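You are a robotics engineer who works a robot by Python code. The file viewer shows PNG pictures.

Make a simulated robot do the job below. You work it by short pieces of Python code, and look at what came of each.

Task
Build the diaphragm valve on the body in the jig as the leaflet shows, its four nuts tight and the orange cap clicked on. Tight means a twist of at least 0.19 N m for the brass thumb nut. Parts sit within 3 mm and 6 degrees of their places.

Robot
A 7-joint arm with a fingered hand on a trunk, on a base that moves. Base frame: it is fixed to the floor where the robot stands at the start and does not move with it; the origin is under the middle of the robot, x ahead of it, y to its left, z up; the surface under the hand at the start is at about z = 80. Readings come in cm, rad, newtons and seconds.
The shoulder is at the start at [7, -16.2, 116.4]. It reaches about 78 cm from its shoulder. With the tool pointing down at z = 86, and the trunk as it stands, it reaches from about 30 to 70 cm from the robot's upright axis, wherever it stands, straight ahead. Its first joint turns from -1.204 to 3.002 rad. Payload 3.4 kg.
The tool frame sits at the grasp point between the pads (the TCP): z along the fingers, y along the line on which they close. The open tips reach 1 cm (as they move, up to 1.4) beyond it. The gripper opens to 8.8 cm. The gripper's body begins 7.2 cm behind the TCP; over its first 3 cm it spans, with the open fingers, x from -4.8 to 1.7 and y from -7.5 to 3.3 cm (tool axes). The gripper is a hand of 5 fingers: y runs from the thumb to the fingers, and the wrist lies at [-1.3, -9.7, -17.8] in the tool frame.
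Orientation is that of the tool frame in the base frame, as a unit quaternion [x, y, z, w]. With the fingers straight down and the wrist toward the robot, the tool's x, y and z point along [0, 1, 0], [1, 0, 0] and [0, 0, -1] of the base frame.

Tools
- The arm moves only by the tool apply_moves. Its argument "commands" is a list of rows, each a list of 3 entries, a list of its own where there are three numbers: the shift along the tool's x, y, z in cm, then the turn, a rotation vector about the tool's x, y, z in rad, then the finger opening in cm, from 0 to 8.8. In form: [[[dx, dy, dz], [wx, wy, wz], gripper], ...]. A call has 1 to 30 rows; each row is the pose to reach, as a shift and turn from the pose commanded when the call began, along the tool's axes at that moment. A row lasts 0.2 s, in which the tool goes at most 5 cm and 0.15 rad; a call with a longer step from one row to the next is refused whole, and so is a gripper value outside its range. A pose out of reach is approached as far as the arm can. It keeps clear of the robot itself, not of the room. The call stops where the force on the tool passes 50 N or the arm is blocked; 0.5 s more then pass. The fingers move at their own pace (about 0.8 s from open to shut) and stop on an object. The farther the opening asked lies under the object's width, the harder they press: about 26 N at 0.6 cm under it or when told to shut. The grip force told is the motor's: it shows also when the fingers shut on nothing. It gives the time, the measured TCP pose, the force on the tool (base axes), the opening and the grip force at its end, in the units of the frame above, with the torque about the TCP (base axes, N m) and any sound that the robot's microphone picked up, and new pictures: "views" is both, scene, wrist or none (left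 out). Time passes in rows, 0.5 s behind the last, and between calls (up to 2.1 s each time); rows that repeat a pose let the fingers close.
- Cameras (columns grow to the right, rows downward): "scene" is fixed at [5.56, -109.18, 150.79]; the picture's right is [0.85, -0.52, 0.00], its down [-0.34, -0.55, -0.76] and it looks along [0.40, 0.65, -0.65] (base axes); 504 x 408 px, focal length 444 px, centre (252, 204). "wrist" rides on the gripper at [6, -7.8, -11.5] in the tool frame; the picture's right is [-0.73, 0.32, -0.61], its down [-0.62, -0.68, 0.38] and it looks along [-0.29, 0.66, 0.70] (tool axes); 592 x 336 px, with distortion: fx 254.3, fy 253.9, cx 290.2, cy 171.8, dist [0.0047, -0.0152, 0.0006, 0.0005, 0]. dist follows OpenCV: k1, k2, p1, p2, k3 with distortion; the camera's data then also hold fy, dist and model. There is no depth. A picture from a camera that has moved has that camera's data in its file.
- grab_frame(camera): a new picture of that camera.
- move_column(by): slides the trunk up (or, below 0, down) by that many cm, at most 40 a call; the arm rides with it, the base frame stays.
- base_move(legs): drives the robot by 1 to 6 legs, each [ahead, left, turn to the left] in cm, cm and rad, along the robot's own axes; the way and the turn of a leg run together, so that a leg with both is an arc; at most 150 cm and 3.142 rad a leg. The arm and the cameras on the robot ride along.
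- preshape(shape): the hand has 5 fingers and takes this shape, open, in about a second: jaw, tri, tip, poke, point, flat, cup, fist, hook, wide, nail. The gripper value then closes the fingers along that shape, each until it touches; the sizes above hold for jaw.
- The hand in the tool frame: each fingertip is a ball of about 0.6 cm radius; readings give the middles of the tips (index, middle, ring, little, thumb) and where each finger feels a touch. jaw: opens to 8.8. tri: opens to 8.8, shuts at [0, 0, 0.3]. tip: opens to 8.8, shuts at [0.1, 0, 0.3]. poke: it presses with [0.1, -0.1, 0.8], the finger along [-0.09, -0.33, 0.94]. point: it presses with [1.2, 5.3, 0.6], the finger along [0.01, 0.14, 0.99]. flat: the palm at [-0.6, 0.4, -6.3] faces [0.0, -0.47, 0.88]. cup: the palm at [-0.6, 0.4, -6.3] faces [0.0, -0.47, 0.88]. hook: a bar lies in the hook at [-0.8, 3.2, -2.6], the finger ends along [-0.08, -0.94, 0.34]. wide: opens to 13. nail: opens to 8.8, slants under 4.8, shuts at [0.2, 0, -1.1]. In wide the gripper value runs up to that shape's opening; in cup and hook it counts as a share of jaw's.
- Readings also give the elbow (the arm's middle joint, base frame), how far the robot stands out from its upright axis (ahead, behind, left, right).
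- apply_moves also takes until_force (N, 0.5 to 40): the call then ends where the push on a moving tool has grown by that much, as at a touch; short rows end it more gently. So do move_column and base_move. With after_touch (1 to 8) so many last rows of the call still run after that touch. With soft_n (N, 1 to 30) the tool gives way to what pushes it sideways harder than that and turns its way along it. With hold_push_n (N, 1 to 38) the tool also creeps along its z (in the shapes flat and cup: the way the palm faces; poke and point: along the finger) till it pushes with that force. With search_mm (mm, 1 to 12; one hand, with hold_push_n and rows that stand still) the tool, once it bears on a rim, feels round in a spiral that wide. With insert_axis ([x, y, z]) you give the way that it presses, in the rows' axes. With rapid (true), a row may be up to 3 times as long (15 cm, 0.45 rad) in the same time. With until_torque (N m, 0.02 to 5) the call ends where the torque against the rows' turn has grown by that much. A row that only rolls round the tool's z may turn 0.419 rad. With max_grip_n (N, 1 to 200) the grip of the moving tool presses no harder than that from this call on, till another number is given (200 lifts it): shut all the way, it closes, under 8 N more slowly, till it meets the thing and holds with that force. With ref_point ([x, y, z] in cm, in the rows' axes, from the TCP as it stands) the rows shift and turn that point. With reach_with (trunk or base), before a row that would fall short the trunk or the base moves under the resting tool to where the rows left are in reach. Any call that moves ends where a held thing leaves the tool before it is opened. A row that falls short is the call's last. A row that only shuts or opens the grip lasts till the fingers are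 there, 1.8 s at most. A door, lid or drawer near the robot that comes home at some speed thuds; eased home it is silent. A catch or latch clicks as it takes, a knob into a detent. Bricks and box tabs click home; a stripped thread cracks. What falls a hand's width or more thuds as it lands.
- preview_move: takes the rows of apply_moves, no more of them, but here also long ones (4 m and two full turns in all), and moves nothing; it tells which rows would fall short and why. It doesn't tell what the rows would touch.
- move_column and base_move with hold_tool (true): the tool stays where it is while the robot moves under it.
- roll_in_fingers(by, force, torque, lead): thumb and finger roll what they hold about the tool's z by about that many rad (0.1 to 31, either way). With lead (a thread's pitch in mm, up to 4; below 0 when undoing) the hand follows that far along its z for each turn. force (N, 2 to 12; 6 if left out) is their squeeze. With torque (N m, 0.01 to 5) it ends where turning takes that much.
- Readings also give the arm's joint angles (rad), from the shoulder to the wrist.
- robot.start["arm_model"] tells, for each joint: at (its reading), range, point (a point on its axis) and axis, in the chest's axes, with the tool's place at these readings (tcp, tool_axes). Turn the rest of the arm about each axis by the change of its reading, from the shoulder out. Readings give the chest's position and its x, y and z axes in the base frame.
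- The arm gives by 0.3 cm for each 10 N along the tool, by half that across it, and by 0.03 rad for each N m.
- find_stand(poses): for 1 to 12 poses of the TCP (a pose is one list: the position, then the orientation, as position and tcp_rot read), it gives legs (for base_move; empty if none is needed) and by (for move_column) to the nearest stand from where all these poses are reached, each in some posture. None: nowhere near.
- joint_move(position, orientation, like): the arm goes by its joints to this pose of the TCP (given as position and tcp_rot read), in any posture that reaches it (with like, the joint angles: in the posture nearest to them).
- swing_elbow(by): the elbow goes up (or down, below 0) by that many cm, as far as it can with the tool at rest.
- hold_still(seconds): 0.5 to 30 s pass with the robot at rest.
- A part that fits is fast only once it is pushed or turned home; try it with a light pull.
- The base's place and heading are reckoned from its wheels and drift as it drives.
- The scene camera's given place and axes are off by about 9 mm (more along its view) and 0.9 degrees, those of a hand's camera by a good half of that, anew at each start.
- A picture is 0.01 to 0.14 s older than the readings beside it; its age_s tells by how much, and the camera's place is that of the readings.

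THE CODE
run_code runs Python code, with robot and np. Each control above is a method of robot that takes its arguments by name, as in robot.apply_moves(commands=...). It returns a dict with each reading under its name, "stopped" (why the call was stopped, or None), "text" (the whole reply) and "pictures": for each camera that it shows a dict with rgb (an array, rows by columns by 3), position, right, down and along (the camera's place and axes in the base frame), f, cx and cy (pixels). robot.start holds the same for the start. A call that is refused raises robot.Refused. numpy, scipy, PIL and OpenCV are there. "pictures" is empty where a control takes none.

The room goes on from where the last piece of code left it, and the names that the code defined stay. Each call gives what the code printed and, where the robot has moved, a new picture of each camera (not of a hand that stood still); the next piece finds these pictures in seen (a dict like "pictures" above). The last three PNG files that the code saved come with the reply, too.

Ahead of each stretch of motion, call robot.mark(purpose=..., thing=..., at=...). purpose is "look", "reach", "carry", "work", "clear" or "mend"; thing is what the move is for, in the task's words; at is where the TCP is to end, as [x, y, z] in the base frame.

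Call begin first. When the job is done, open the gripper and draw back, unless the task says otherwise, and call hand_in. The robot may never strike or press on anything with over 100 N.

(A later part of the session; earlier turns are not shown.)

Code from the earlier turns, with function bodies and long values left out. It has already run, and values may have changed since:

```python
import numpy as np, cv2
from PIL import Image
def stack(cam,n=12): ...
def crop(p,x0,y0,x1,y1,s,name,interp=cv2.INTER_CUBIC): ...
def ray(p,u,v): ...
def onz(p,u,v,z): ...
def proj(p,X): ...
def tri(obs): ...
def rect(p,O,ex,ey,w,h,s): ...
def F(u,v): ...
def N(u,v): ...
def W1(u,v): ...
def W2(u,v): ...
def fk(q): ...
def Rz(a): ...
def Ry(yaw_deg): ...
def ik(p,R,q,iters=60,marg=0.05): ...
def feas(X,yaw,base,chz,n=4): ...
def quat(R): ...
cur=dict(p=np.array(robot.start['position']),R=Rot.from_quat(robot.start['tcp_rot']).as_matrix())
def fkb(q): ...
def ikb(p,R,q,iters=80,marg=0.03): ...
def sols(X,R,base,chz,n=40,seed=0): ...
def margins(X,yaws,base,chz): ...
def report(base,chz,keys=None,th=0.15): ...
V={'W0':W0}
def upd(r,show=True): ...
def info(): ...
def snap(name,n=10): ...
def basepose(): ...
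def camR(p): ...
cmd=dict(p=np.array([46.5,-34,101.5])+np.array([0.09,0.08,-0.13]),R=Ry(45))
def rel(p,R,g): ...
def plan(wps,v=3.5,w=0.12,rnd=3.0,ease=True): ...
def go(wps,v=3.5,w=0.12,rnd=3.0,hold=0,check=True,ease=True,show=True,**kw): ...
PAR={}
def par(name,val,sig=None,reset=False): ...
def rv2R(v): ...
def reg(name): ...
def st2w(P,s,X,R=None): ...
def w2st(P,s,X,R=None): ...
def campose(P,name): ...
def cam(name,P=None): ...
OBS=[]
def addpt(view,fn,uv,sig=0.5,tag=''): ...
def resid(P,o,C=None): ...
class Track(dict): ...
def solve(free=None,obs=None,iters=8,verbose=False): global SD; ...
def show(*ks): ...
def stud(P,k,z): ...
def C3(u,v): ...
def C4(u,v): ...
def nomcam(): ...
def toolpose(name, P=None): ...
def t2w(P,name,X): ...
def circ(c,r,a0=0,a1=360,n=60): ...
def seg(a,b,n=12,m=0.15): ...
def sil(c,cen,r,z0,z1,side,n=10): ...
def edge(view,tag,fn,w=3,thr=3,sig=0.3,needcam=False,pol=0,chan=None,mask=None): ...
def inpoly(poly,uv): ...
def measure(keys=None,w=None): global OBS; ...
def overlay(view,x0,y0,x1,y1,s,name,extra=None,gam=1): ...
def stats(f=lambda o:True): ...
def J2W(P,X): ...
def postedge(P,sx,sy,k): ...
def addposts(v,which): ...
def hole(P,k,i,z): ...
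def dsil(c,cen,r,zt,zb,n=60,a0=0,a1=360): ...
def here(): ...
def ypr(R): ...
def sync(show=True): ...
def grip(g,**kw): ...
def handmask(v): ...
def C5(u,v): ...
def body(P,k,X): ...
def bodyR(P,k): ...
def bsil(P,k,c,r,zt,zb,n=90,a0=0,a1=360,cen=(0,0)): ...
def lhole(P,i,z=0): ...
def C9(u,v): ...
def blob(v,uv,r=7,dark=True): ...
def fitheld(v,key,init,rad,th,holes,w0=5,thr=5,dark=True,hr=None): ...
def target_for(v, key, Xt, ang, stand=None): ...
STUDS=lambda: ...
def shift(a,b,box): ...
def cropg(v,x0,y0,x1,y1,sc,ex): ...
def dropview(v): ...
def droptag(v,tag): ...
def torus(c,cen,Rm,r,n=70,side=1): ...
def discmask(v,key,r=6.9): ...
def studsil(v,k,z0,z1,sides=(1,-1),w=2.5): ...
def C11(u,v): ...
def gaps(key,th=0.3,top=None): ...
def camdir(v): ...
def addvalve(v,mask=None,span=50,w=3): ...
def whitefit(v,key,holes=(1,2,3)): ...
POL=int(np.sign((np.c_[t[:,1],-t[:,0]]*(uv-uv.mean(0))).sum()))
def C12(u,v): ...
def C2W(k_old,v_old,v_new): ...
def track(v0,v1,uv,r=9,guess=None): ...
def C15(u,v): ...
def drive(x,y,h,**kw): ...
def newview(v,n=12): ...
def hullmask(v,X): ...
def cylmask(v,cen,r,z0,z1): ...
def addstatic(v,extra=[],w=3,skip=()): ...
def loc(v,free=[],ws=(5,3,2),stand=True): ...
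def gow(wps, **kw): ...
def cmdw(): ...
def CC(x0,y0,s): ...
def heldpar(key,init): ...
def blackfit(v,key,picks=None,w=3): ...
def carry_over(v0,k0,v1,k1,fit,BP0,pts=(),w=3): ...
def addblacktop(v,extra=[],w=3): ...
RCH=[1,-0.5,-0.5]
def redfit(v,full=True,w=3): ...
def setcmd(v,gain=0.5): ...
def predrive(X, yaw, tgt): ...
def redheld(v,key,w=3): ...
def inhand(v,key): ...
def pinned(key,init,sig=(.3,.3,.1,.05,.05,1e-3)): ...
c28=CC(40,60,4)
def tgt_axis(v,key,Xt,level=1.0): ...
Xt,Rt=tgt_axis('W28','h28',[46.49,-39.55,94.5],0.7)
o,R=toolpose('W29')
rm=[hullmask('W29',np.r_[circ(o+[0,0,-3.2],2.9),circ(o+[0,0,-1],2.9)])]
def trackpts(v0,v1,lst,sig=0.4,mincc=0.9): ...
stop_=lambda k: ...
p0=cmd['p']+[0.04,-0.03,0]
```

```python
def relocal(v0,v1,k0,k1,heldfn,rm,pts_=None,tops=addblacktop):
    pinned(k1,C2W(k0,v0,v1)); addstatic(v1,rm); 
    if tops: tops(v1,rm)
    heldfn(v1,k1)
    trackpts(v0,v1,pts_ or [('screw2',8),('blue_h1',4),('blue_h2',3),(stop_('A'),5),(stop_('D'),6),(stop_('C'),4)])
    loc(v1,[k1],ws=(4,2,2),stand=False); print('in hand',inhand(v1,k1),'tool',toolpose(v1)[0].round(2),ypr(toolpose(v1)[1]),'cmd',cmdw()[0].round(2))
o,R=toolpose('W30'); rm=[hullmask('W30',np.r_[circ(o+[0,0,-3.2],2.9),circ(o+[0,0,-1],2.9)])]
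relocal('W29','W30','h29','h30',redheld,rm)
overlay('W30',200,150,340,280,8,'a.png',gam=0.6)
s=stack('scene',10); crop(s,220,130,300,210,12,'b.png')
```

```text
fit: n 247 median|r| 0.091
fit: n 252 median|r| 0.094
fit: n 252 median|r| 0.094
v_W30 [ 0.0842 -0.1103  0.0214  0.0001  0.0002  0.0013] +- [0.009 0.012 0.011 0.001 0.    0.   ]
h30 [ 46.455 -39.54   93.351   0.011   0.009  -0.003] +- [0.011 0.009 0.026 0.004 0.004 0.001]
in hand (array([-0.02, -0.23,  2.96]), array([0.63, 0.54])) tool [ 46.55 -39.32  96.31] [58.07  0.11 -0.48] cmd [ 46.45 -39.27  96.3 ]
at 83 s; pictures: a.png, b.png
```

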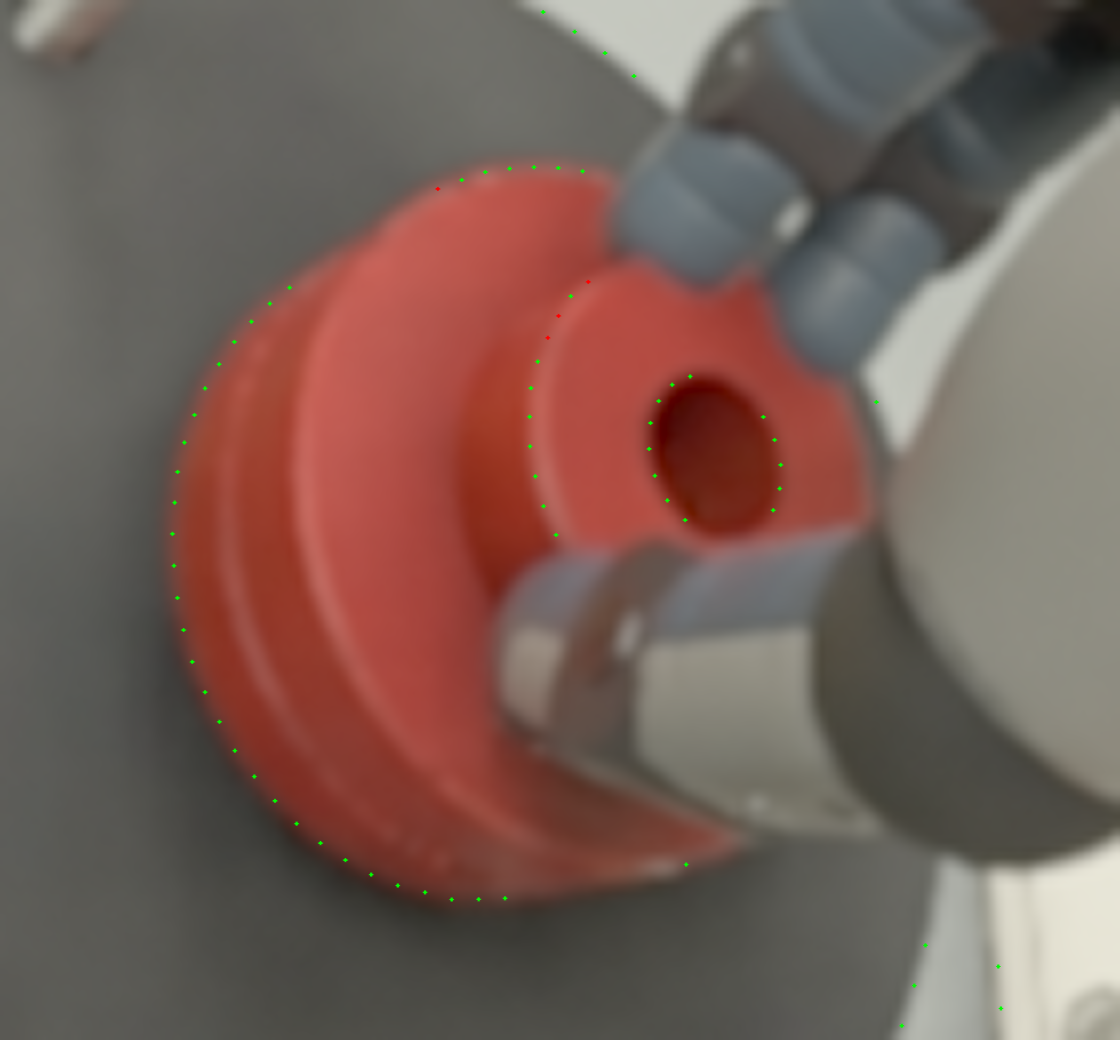

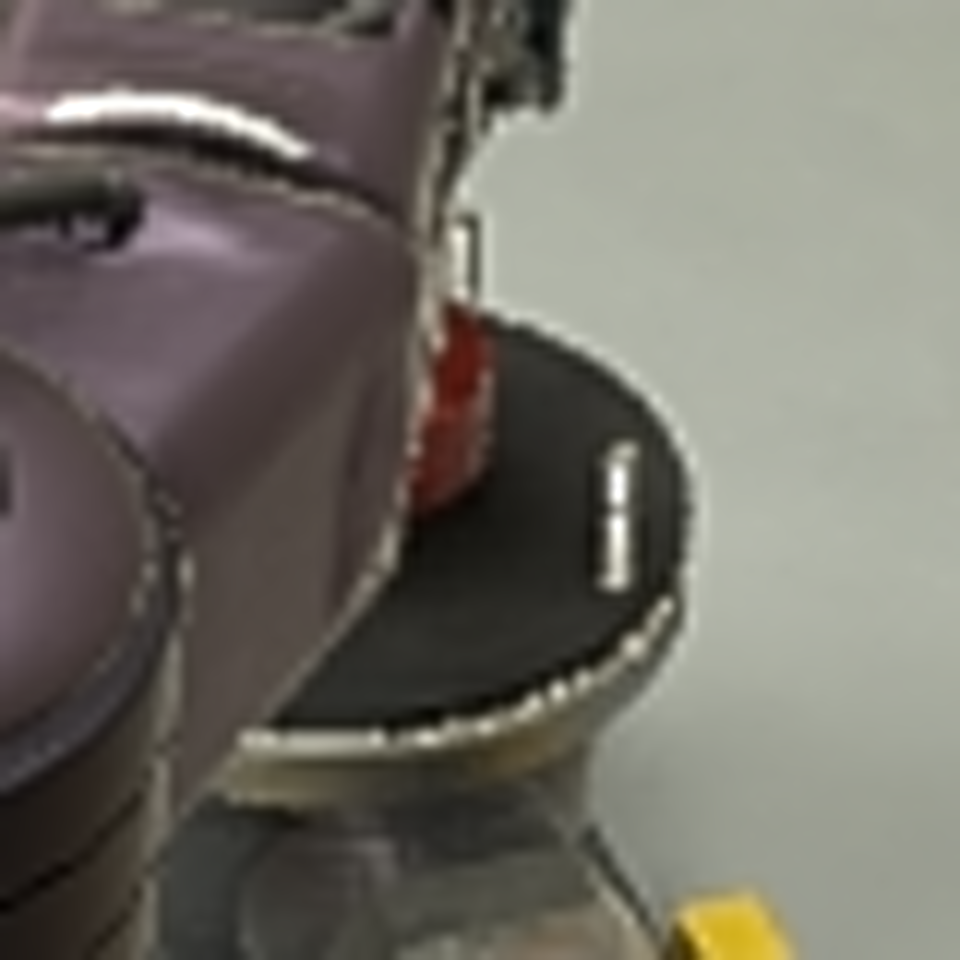

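```python
def press(n=8,search=None,rows=6,g=0,**kw):
    if search: kw['search_mm']=search
    r=upd(robot.apply_moves(commands=[[[0,0,0],[0,0,0],float(g)]]*rows,hold_push_n=n,**kw)); cmd['p']=cur['p'].copy(); return r
robot.mark(purpose='work',thing='red compressor',at=[46.5,-39.3,95.1])
r=press(8,3,8); print(r['text'])
newview('W31',8); o,R=toolpose('W31'); rm=[hullmask('W31',np.r_[circ(o+[0,0,-3.2],2.9),circ(o+[0,0,-1],2.9)])]
relocal('W30','W31','h30','h31',redheld,rm)
overlay('W31',120,100,380,336,5,'a.png',gam=0.7)
```

```text
t 85.6 p [46.5, -39.39, 95.2] ypr [58.2   0.06 -0.61] F [-1.0, 0.7, 2.5] M [0.03, -0.02, 0.03] g 2.17 14.7 stop stopped in row 8: it sank and bears again, or is held from two sides; the commanded pose is now the measured one
    mean force : [-1.44, -0.78, 2.4]
    touch : [[0.5, 1.25, 0.26], [-0.58, 1.54, 0.25], None, None, [-0.1, -1.48, 0.2]]
    joints allow a turn about the tool's z of : [0.873, -2.967]
    the tool went since the first touch : [-0.07, -0.02, -0.82]
    stopped in row 8 : it sank and bears again, or is held from two sides; the commanded pose is now the measured one
time: 85.6
position: [46.5, -39.39, 95.2]
tcp_rot: [0.274, 0.962, -0.002, 0.005]
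wrist_force: [-1.0, 0.7, 2.5]
mean force: [-1.44, -0.78, 2.4]
moment: [0.03, -0.02, 0.03]
grip_width: 2.17
grasp_force: 14.7
shape: tri
fingertips: [[0.77, 1.5, 0.37], [-0.67, 1.8, 0.28], [-2.2, -0.41, -5.43], [-3.11, -0.49, -6.01], [0.0, -1.93, 0.17]]
touch: [[0.5, 1.25, 0.26], [-0.58, 1.54, 0.25], -, -, [-0.1, -1.48, 0.2]]
joint angles: [1.15, 1.283, -1.232, 2.224, 1.536, -0.951, -0.182]
elbow: [23.2, -66.15, 113.0]
joints allow a turn about the tool's z of: [0.873, -2.967]
the tool went since the first touch: [-0.07, -0.02, -0.82]
trunk travel left (down, up): [-65.4, 28.6]
robot x, y, heading: [8.06, -20.1, -0.055]
stands out: [45.0, 26.1, 26.1, 52.0]
chest position: [7.8, -20.49, 116.78]
chest axes: [[0.9987, -0.0514, 0.0002], [0.0514, 0.9987, 0.002], [-0.0003, -0.0019, 1.0]]
stopped in row 8: it sank and bears again, or is held from two sides; the commanded pose is now the measured one
fit: n 240 median|r| 0.112
fit: n 240 median|r| 0.103
fit: n 240 median|r| 0.103
v_W31 [ 0.026  -0.0322 -0.1596  0.0003 -0.003  -0.0005] +- [0.009 0.012 0.011 0.001 0.    0.   ]
h31 [ 46.373 -39.592  92.31    0.011  -0.01   -0.002] +- [0.012 0.01  0.029 0.004 0.004 0.001]
in hand (array([-0.07, -0.22,  2.92]), array([ 0.65, -0.55])) tool [ 46.4  -39.35  95.22] [58.09 -0.11 -0.71] cmd [ 46.41 -39.31  95.2 ]
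at 86 s; pictures: scene, wrist, a.png
```

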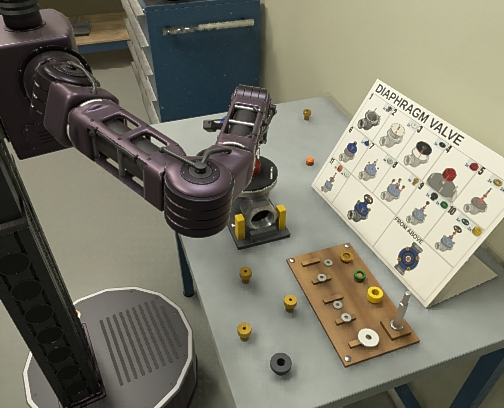

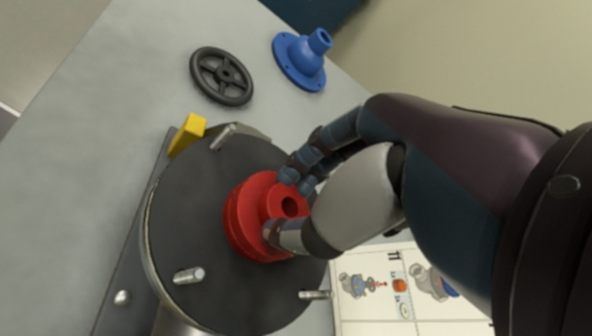

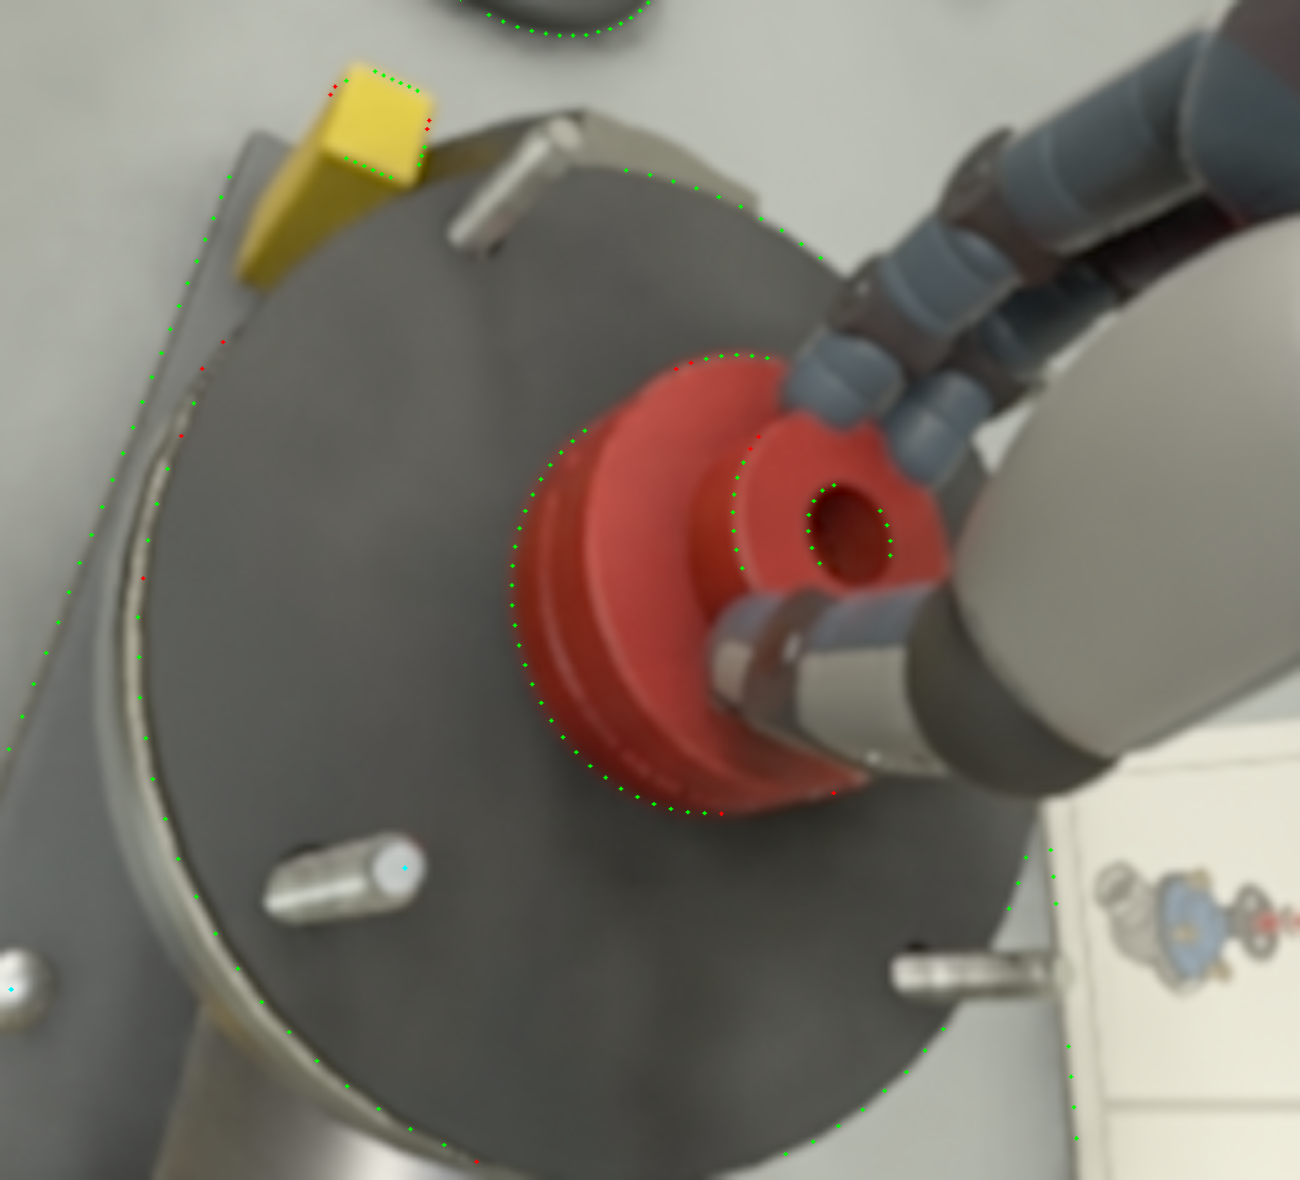

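```python
robot.mark(purpose='clear',thing='red compressor',at=[47,-44,102])
setcmd('W31'); p0,R_=cmdw()
r=gow([(p0+[0,0,0.08],R_,3.8),(p0+[0,0,0.12],R_,4.2),(p0+[0,0,3.0],Ry(55),4.2),((47,-44,102),Ry(35),4.0)],v=[0.1,0.03,1.6,2.5],rnd=1.5)
newview('W32',12); crop(255*(V['W32']['rgb']/255)**0.8,40,60,380,336,4,'a.png')
robot.mark(purpose='reach',thing='spindle',at=[52.3,-82,88])
r=gow([((49,-58,102),Ry(10),3.6),((51,-74,99),Ry(-15),3.2)],v=[3.5,3]); info()
newview('W33',16); crop(V['W33'],0,0,400,336,4,'b.png')
```

```text
t 88.5 p [47.3, -44.11, 101.92] ypr [35.33  0.51 -0.01] F [0.1, -1.1, 0.0] M [-0.02, 0.0, -0.01] g 4.09 0.0 stop None
    joints allow a turn about the tool's z of : [0.698, -1.745]
t 91.4 p [51.2, -74.09, 98.8] ypr [-14.95   0.39  -0.13] F [1.6, 0.3, -0.4] M [0.01, 0.0, 0.01] g 3.19 0.1 stop None
    joints allow a turn about the tool's z of : [0.873, -0.873]
    shape tri
    fingertips [[0.73, 2.21, 0.48], [-0.84, 2.2, 0.25], [-2.09, -0.62, -4.69], [-2.96, -0.64, -5.3], [-0.01, -2.34, 0.32]]
    joint angles [1.124, 1.555, -1.112, 1.536, 1.424, -0.955, 0.229]
    elbow [15.87, -67.76, 116.73]
    robot x, y, heading [8.06, -20.1, -0.055]
    chest position [7.87, -20.54, 116.66]
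at 91 s; pictures: scene, wrist, a.png, b.png
```

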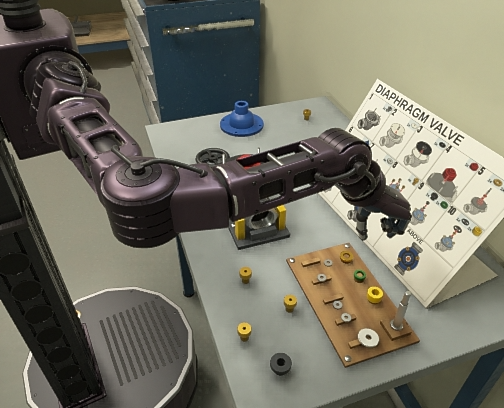

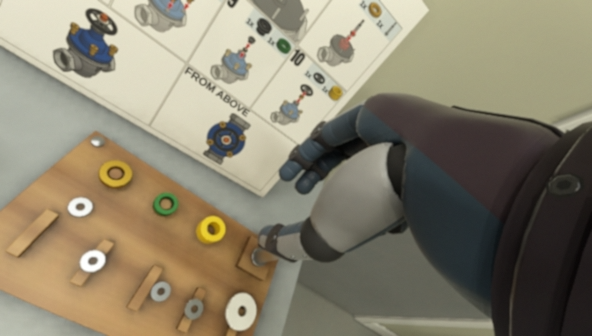

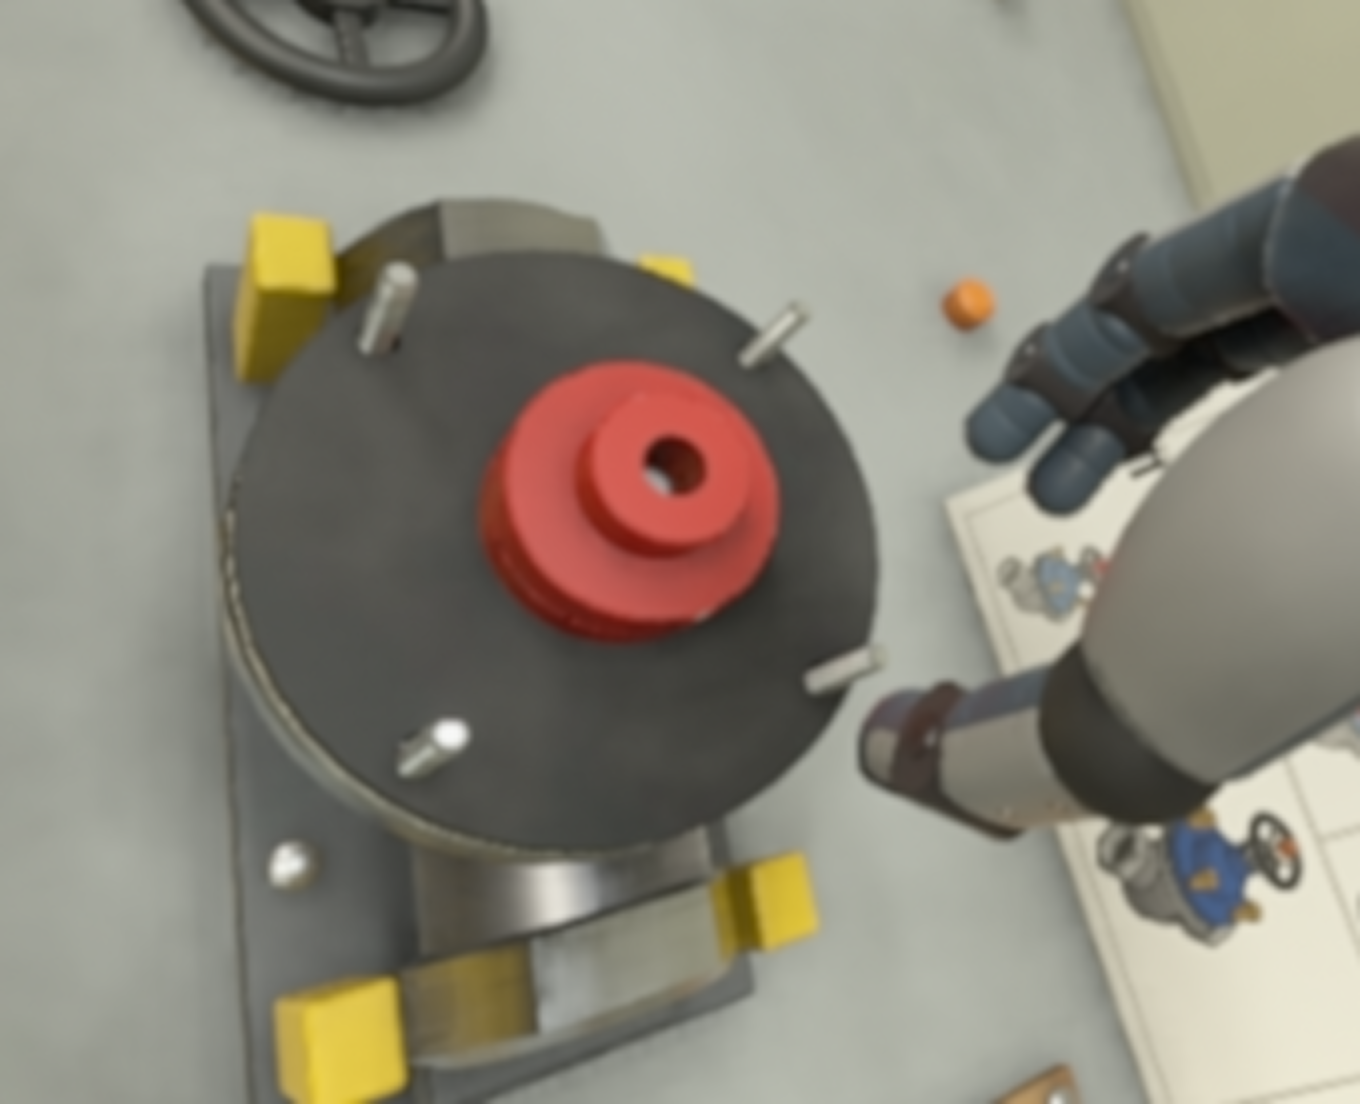

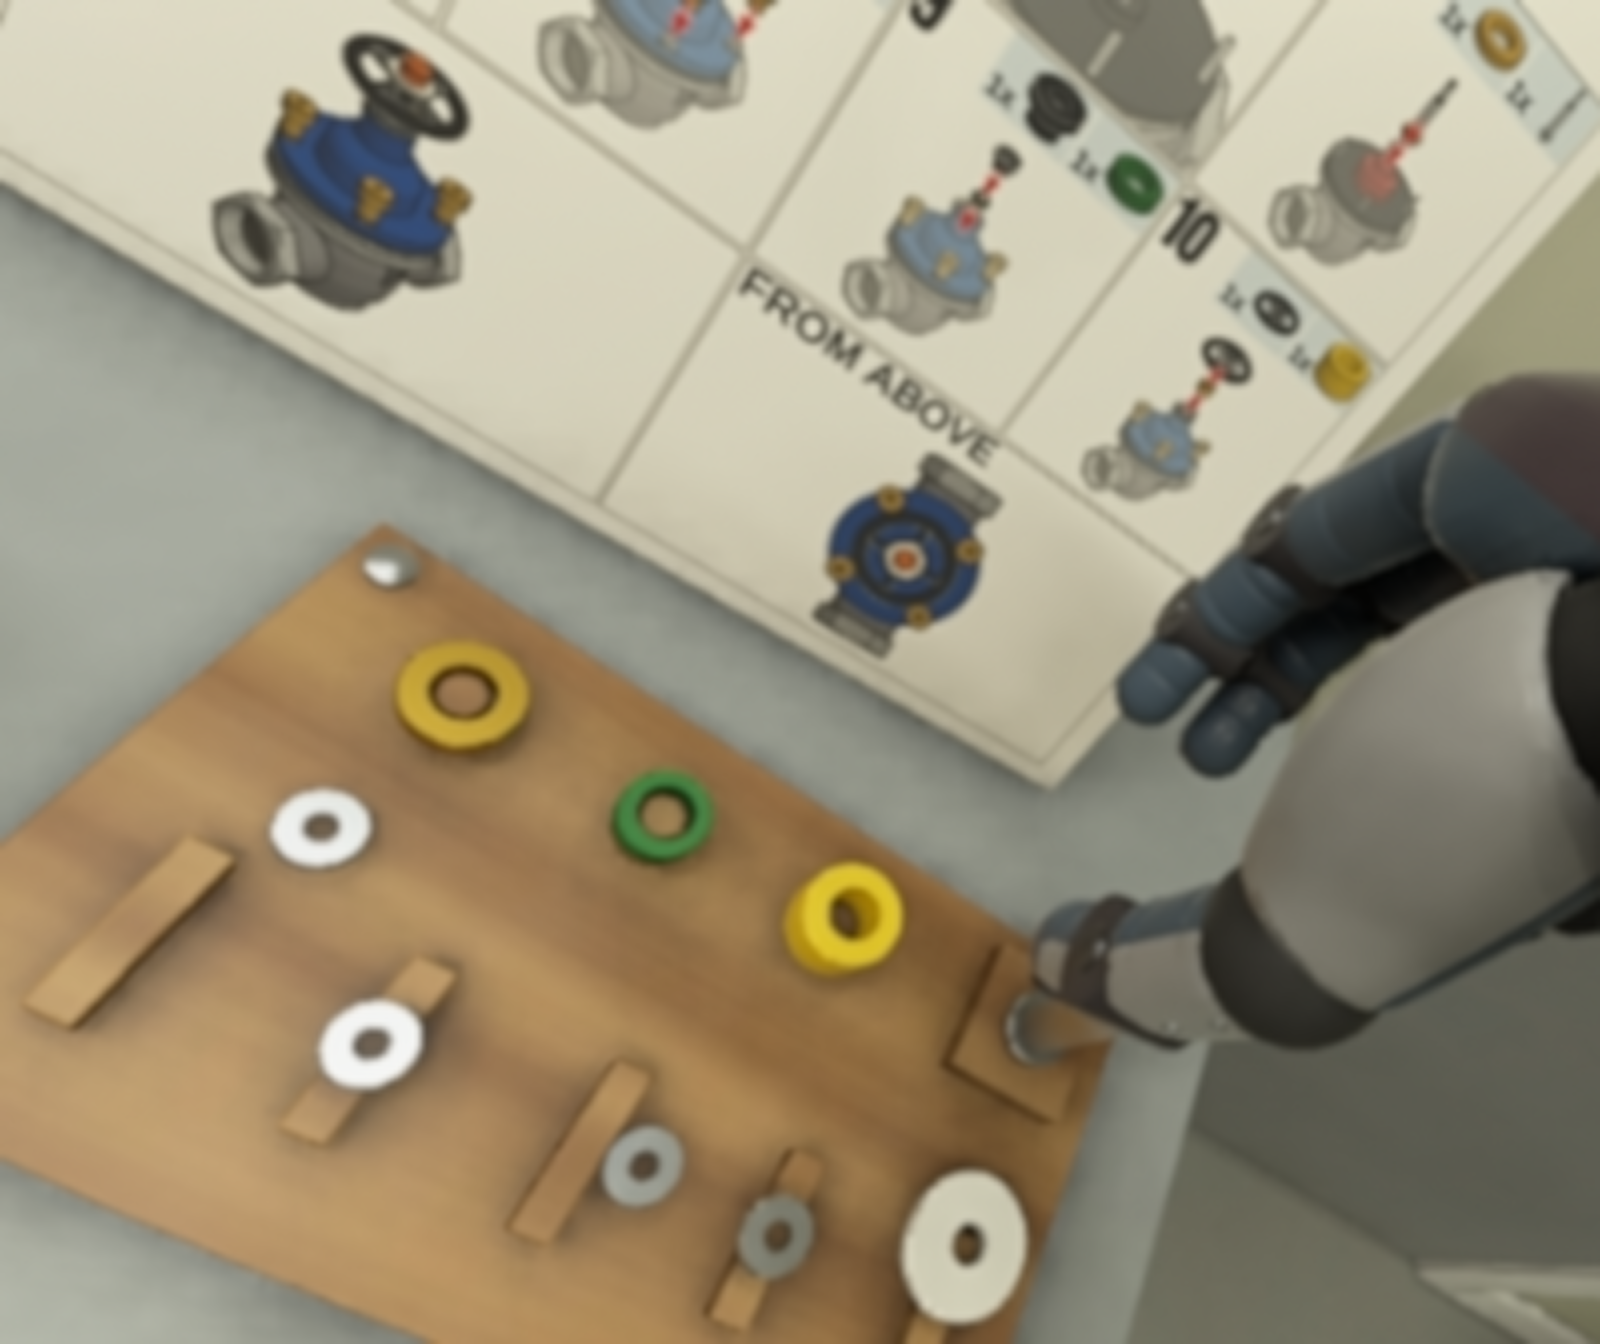

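```python
# red on the valve
addstatic('W32'); addblacktop('W32',[cylmask('W32',PAR['valve'],2.9,92,95.7)]); c32=CC(40,60,4)
for k,uv in (('D',(450,734)),('A',(401,275)),('B',(798,311)),('C',(877,657))): addpt('W32',stop_(k),c32(*uv),0.4,'man')
addpt('W32','screw2',c32(292,863),0.7); addpt('W32','orange',c32(970,301),0.6)
loc('W32',ws=(3,2),stand=False)
par('ron',[46.42,-39.57,92.3,0,0,0],[.3,.3,.3,.01,.01,1e-3]); redheld('W32','ron')
edge('W32','held_t',lambda P:body(P,'ron',circ([0,0,P['rd'][3]-P['table'][0]],P['rd'][2],150,290,n=16)),w=2,thr=2,chan=[1,0,0],pol=-POL)
for w in (3,2): measure(lambda k:k[0]=='W32',w=w); solve(free=['ron'])
show('ron')
# board view
c33=CC(0,0,4)
for k,uv in dict(bscrew=(390,566),w1=(322,827),w2=(372,1044),w3=(644,1165),w4=(778,1236),disc=(968,1244),yellow=(855,914),lBR=(1050,792)).items(): addpt('W33',k,c33(*uv),0.4,'man_'+k)
edge('W33','leaf_b',lambda P:seg(P['lBL'],P['lBR'],60,0.02),w=3,thr=5)
par('brass',[56,-64.6,81.3]); par('green',[54.6,-70,81.5]); c1=CC(0,0,3)
for k,a,b,c_ in (('brass',(463,694),N(632,129),(676,566)),('green',(665,812),N(699,222),(727,621))):
    addpt('W33',k,c33(*a),0.4); addpt('S0',k,b,0.5); addpt('W1',k,c1(*c_),0.5)
addpt('W2','brass',W1(1268,1217),0.5)
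for it in range(2): measure(lambda k:k[0]=='W33'); solve()
show('he','st4','v_W33','table','bscrew','w1','w2','w3','w4','disc','yellow','brass','green','spindle_top','nut1','nut2','ron','valve')
BL,BR,TL=PAR['lBL'],PAR['lBR'],PAR['lTL']; ex=(BR-BL)/np.linalg.norm(BR-BL); ey=(BL-TL)/np.linalg.norm(BL-TL)
im=rect(cam('W33'),TL+ex*24+ey*3,ex,ey,18.5,19,70); Image.fromarray(np.clip(im,0,255).astype(np.uint8)).save('a.png')
im=rect(cam('S0'),TL+ex*33+ey*3,ex,ey,9,10,100); Image.fromarray(np.clip(im,0,255).astype(np.uint8)).save('b.png')
```

```text
fit: n 277 median|r| 0.109
fit: n 277 median|r| 0.103
v_W32 [ 0.0452 -0.0286 -0.1395  0.0012 -0.0006  0.0028] +- [0.013 0.014 0.011 0.    0.    0.   ]
fit: n 117 median|r| 0.138
fit: n 117 median|r| 0.131
ron [ 46.396 -39.612  92.475   0.005   0.006  -0.   ] +- [0.011 0.009 0.022 0.003 0.002 0.001]
fit: n 6034 median|r| 0.089
fit: n 6034 median|r| 0.09
he [ 0.0573  0.7187 -0.1994 -0.0127  0.0052 -0.0072] +- [0.032 0.03  0.042 0.001 0.001 0.001]
st4 [-0.056   0.0636 -0.0011] +- [0.039 0.038 0.001]
v_W33 [-0.0027  0.0139  0.043   0.0004 -0.0012 -0.0004] +- [0.057 0.056 0.057 0.002 0.002 0.001]
table [80.265] +- [0.05]
bscrew [ 58.77  -61.465  81.087] +- [0.084 0.056 0.134]
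w1 [ 51.983 -63.364  81.418] +- [0.063 0.051 0.128]
w2 [ 47.846 -66.351  82.144] +- [0.063 0.053 0.182]
w3 [ 46.776 -72.744  81.361] +- [0.066 0.064 0.162]
w4 [ 45.823 -76.161  82.211] +- [0.068 0.071 0.145]
disc [ 46.471 -81.366  82.207] +- [0.075 0.083 0.128]
yellow [ 53.566 -75.217  83.358] +- [0.085 0.074 0.148]
brass [ 55.861 -64.436  82.149] +- [0.071 0.053 0.12 ]
green [ 54.759 -69.807  82.352] +- [0.093 0.06  0.172]
spindle_top [ 52.435 -82.061  91.221] +- [0.123 0.102 0.138]
nut1 [ 35.182 -57.981  83.208] +- [0.07  0.072 0.16 ]
nut2 [ 38.849 -68.278  83.198] +- [0.083 0.083 0.149]
ron [ 46.484 -39.571  92.349   0.004   0.004  -0.   ] +- [0.033 0.028 0.052 0.003 0.003 0.001]
valve [ 46.508 -39.596   0.581] +- [0.027 0.026 0.002]
at 91 s; pictures: a.png, b.png
```

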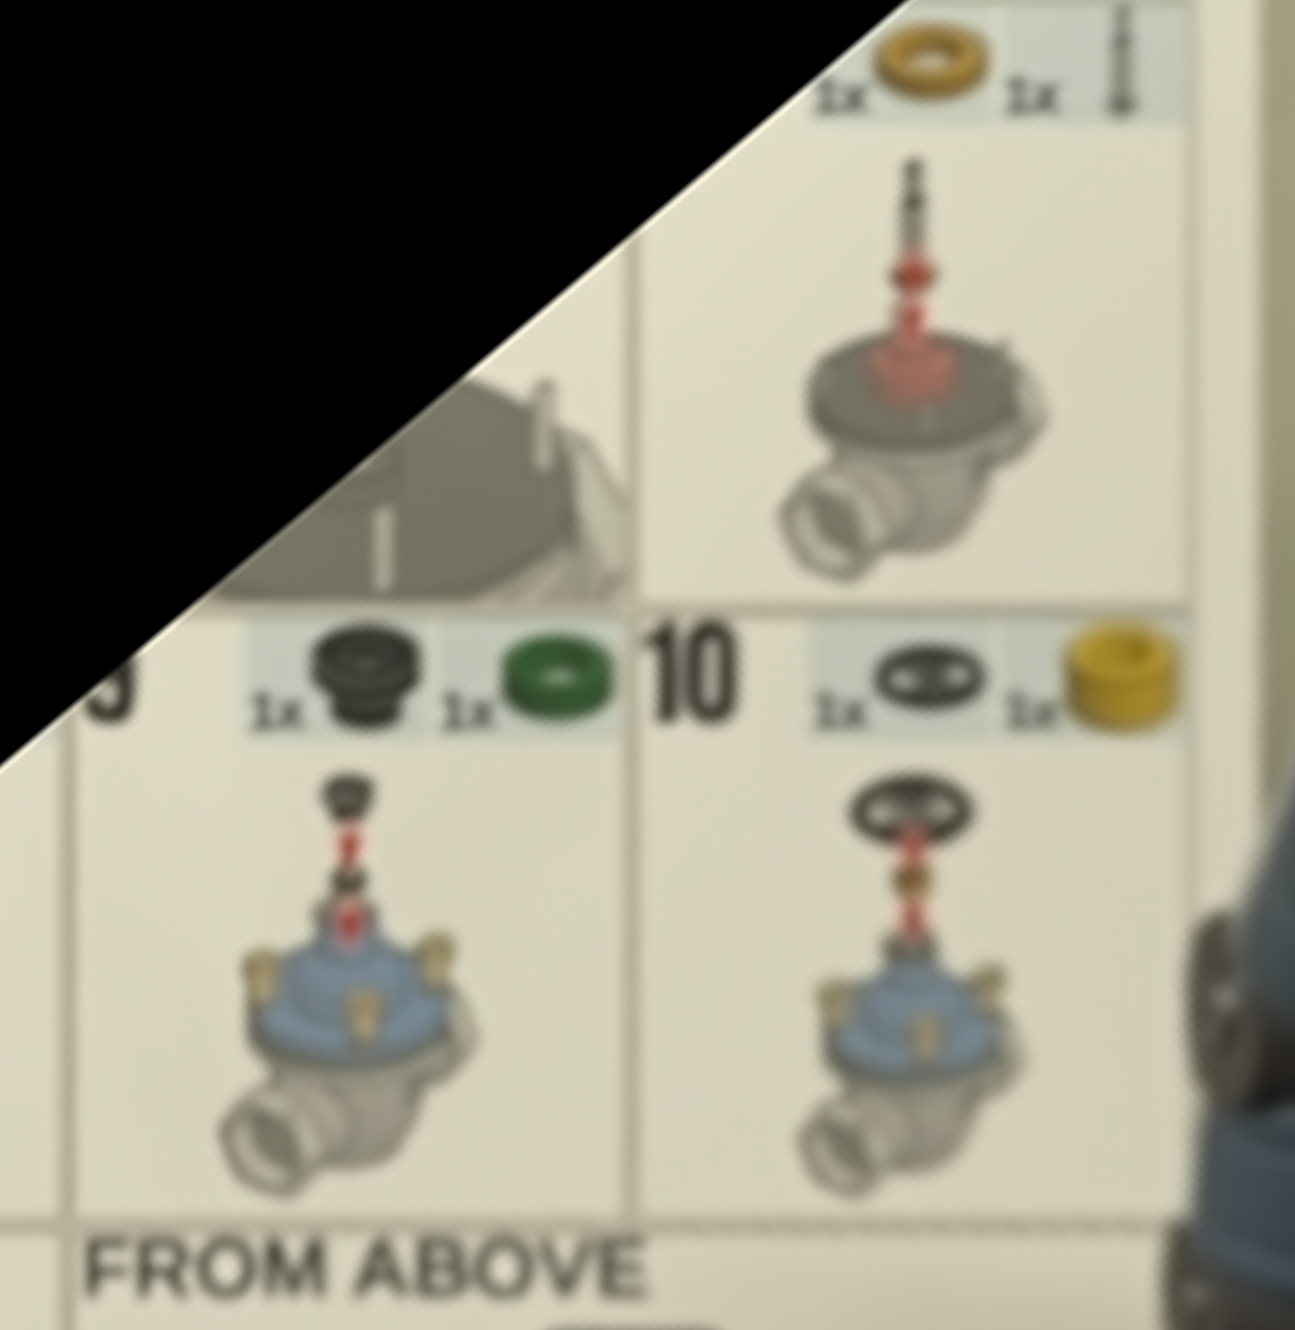

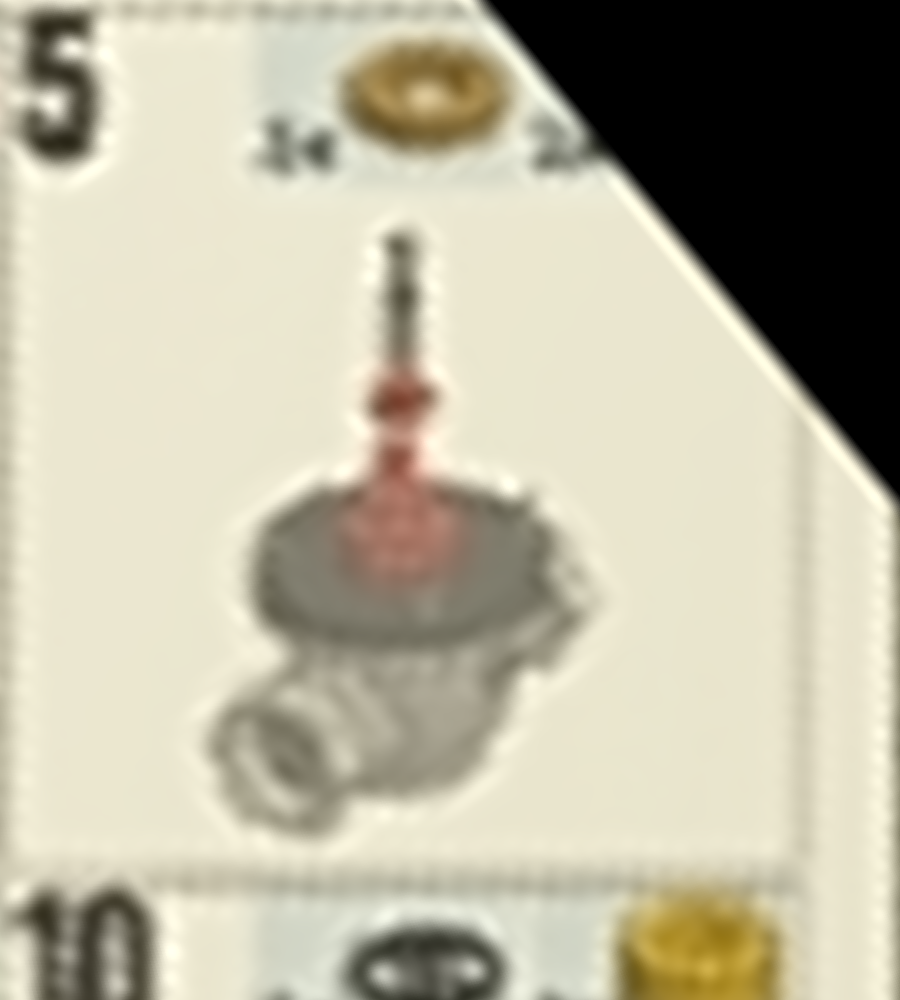

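```python
r=upd(robot.preshape(shape='tip')); cur['g']=r['grip_width']; info()
setcmd('W33')
r=gow([((52.2,-81.5,95.5),Ry(-25),4.0),((52.4,-82.05,93.2),Ry(-25),3.4)],v=[2.5,1.5],rnd=2,hold=1); info()
newview('W34',14); crop(V['W34'],130,100,370,336,5,'a.png')
```

```text
t 92.3 p [51.22, -74.06, 98.82] ypr [-14.95   0.39  -0.13] F [0.1, 0.3, 0.6] M [0.02, -0.02, 0.03] g 7.73 0.1 stop None
    shape tip
    fingertips [[0.05, 4.6, 0.3], [-0.79, -0.24, -3.67], [-2.09, -0.62, -4.69], [-2.96, -0.64, -5.3], [-0.05, -4.83, 0.11]]
    joint angles [1.124, 1.555, -1.112, 1.536, 1.422, -0.955, 0.23]
    elbow [15.87, -67.76, 116.73]
    robot x, y, heading [8.06, -20.1, -0.055]
    chest position [7.88, -20.53, 116.66]
t 94.5 p [52.55, -82.18, 93.24] ypr [-25.16   0.     0.  ] F [0.7, -0.5, 0.3] M [-0.02, 0.0, 0.03] g 3.07 0.1 stop None
    joints allow a turn about the tool's z of : [1.745, -0.524]
    shape tip
    fingertips [[-0.05, 2.19, 0.4], [-0.71, -0.31, -4.0], [-2.09, -0.62, -4.69], [-3.1, -0.65, -5.22], [-0.03, -2.32, 0.29]]
    joint angles [1.171, 1.407, -1.285, 1.11, 1.491, -0.801, 0.112]
    elbow [20.02, -66.96, 114.32]
    robot x, y, heading [8.06, -20.1, -0.055]
    chest position [7.87, -20.53, 116.54]
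at 94 s; pictures: scene, wrist, a.png
```

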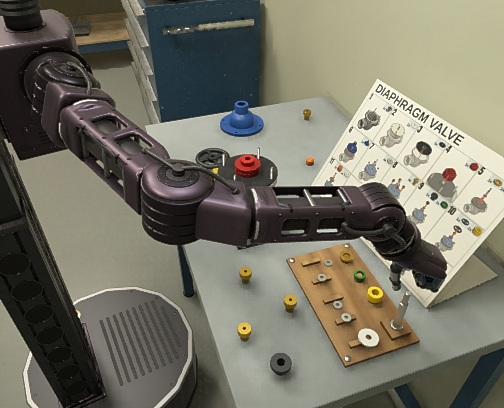

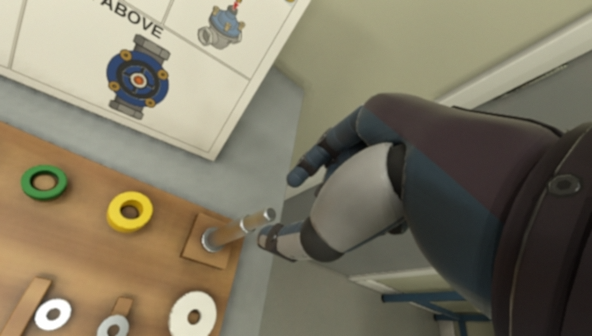

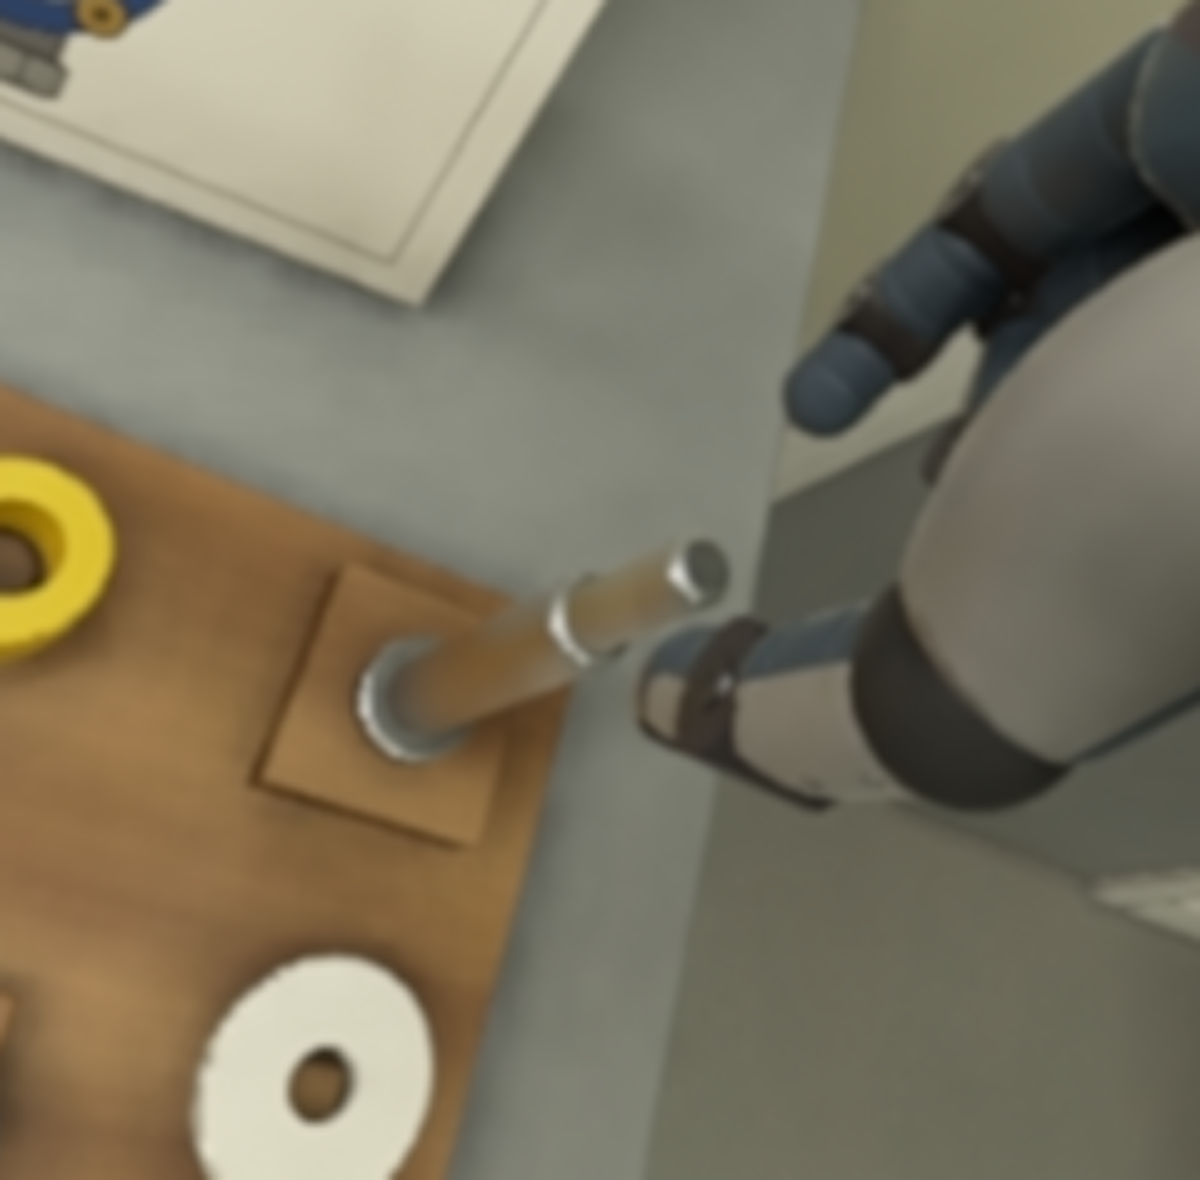

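```python
c34=CC(130,100,5)
par('sp',[52.43,-82.06]); par('spd',[1.1,82.7,0.7,88.7,0.5,91.25])  # collar r,z ; shaft r, shoulder z ; top r, top z
for o in OBS:
    if o['tag']=='man_spindle_top': o['fn']=lambda P:np.array([*P['sp'],P['spd'][5]]); o['sig']=1.0
addpt('W34',lambda P:np.array([*P['sp'],P['spd'][5]]),c34(707,567),0.3)
addpt('W34','disc',c34(321,1085),0.4); addpt('W34','lBR',c34(419,306),0.4)
def ringfit(v,k,dk,w=2.5,chan=None,inner=True,thr=4,mask=None,zb=None):
    # PAR[k]=x,y,top z ; PAR[dk]=outer r, inner r
    edge(v,k+'_o',lambda P,c:dsil(c,P[k],P[dk][0],P[k][2],P['board'][0] if zb is None else P[k][2]-zb,n=40),needcam=True,w=w,thr=thr,chan=chan,mask=mask)
    if inner: edge(v,k+'_i',lambda P:circ(P[k],P[dk][1],n=24),w=w*0.8,thr=thr,chan=chan,mask=mask)
def topfit(v,k,dk,w=2.5,thr=4,chan=None,mask=None,pol=1):
    edge(v,k+'_o',lambda P:circ(P[k],P[dk][0],n=40),w=w,thr=thr,pol=-POL*pol,chan=chan,mask=mask)
    edge(v,k+'_i',lambda P:circ(P[k],P[dk][1],n=24),w=w*0.8,thr=thr,pol=POL*pol,chan=chan,mask=mask)
par('board',[81.2]); par('brassd',[1.45,0.75]); par('greend',[1.25,0.72]); par('yellowd',[1.45,0.72]); par('discd',[2.0,0.5]); par('wad',[1.0,0.35])
topfit('W33','brass','brassd',chan=[0.5,0.5,-1]); 
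for v in ('W33','W34'):
    topfit(v,'yellow','yellowd',chan=[0.5,0.5,0]); topfit(v,'green','greend',chan=[-1,1,0]); topfit(v,'disc','discd',chan=[0,0,1]); topfit(v,'w3','wad',chan=[0,0,1]); topfit(v,'w4','wad',chan=[0,0,1])
topfit('W33','w1','wad',chan=[0,0,1]); topfit('W33','w2','wad',chan=[0,0,1])
for v in ('W34','S0'):
  for sd in (1,-1):
    edge(v,'sp_s%d'%sd,(lambda P,c,sd=sd:sil(c,P['sp'],P['spd'][2],84,88,sd,12)),needcam=True,w=2,thr=2,sig=0.5)
    edge(v,'sp_t%d'%sd,(lambda P,c,sd=sd:sil(c,P['sp'],P['spd'][4],89.5,90.8,sd,6)),needcam=True,w=2,thr=2,sig=0.5)
a=np.degrees(np.arctan2(*(cam('W34')['position'][:2]-PAR['sp'])[::-1]))
edge('W34','sp_c',lambda P:circ([*P['sp'],P['spd'][1]],P['spd'][0],a-110,a+110,24),w=2.5,thr=3,chan=[-1,0,1],pol=-POL)
addpt('S0',lambda P:np.array([*P['sp'],P['spd'][1]]),N(884,474),0.5); addpt('W34',lambda P:np.array([*P['sp'],P['spd'][3]]),c34(588,620),0.6); addpt('S0',lambda P:np.array([*P['sp'],P['spd'][3]]),N(917,367),0.5)
fr=['sp','spd','brass','green','yellow','disc','w1','w2','w3','w4','brassd','greend','yellowd','discd','wad','v_W33','v_W34','lBR']
for w in (3,2,2): measure(lambda k:k[0] in('W33','W34') or k[1].startswith('sp_'),w=w); solve(free=fr)
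show(*fr); print(toolpose('W34')[0],cmdw()[0])
overlay('W34',0,140,300,336,5,'a.png',[circ([*PAR['sp'],PAR['spd'][i+1]],PAR['spd'][i],0,359) for i in (0,2,4)]); overlay('W33',0,130,300,336,5,'b.png')
```

```text
fit: n 1123 median|r| 0.095
fit: n 1229 median|r| 0.102
fit: n 1229 median|r| 0.101
sp [ 52.418 -82.111] +- [0.025 0.018]
spd [ 1.103 82.324  0.698 88.448  0.475 91.476] +- [0.008 0.063 0.009 0.08  0.015 0.053]
brass [ 55.896 -64.447  82.149] +- [0.046 0.022 0.109]
green [ 54.685 -69.835  82.406] +- [0.032 0.021 0.069]
yellow [ 53.561 -75.21   83.337] +- [0.03  0.025 0.065]
disc [ 46.434 -81.374  82.168] +- [0.026 0.037 0.073]
w1 [ 51.972 -63.357  81.437] +- [0.03  0.023 0.091]
w2 [ 47.833 -66.345  82.21 ] +- [0.026 0.021 0.109]
w3 [ 46.748 -72.734  81.428] +- [0.023 0.022 0.061]
w4 [ 45.815 -76.157  82.194] +- [0.024 0.026 0.062]
brassd [1.37  0.719] +- [0.007 0.007]
greend [1.193 0.662] +- [0.005 0.005]
yellowd [1.4   0.724] +- [0.005 0.005]
discd [1.827 0.486] +- [0.007 0.005]
wad [0.877 0.324] +- [0.002 0.002]
v_W33 [-0.0127  0.0038  0.0541  0.0005 -0.0011 -0.0008] +- [0.044 0.043 0.044 0.001 0.001 0.001]
v_W34 [ 0.1583  0.0221  0.0554 -0.0016 -0.0018  0.0015] +- [0.036 0.037 0.039 0.001 0.001 0.001]
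lBR [ 61.046 -81.649  80.803] +- [0.073 0.054 0.1  ]
[ 52.48763731 -82.01790374  93.20985961] [ 52.4  -82.05  93.2 ]
at 94 s; pictures: a.png, b.png
```

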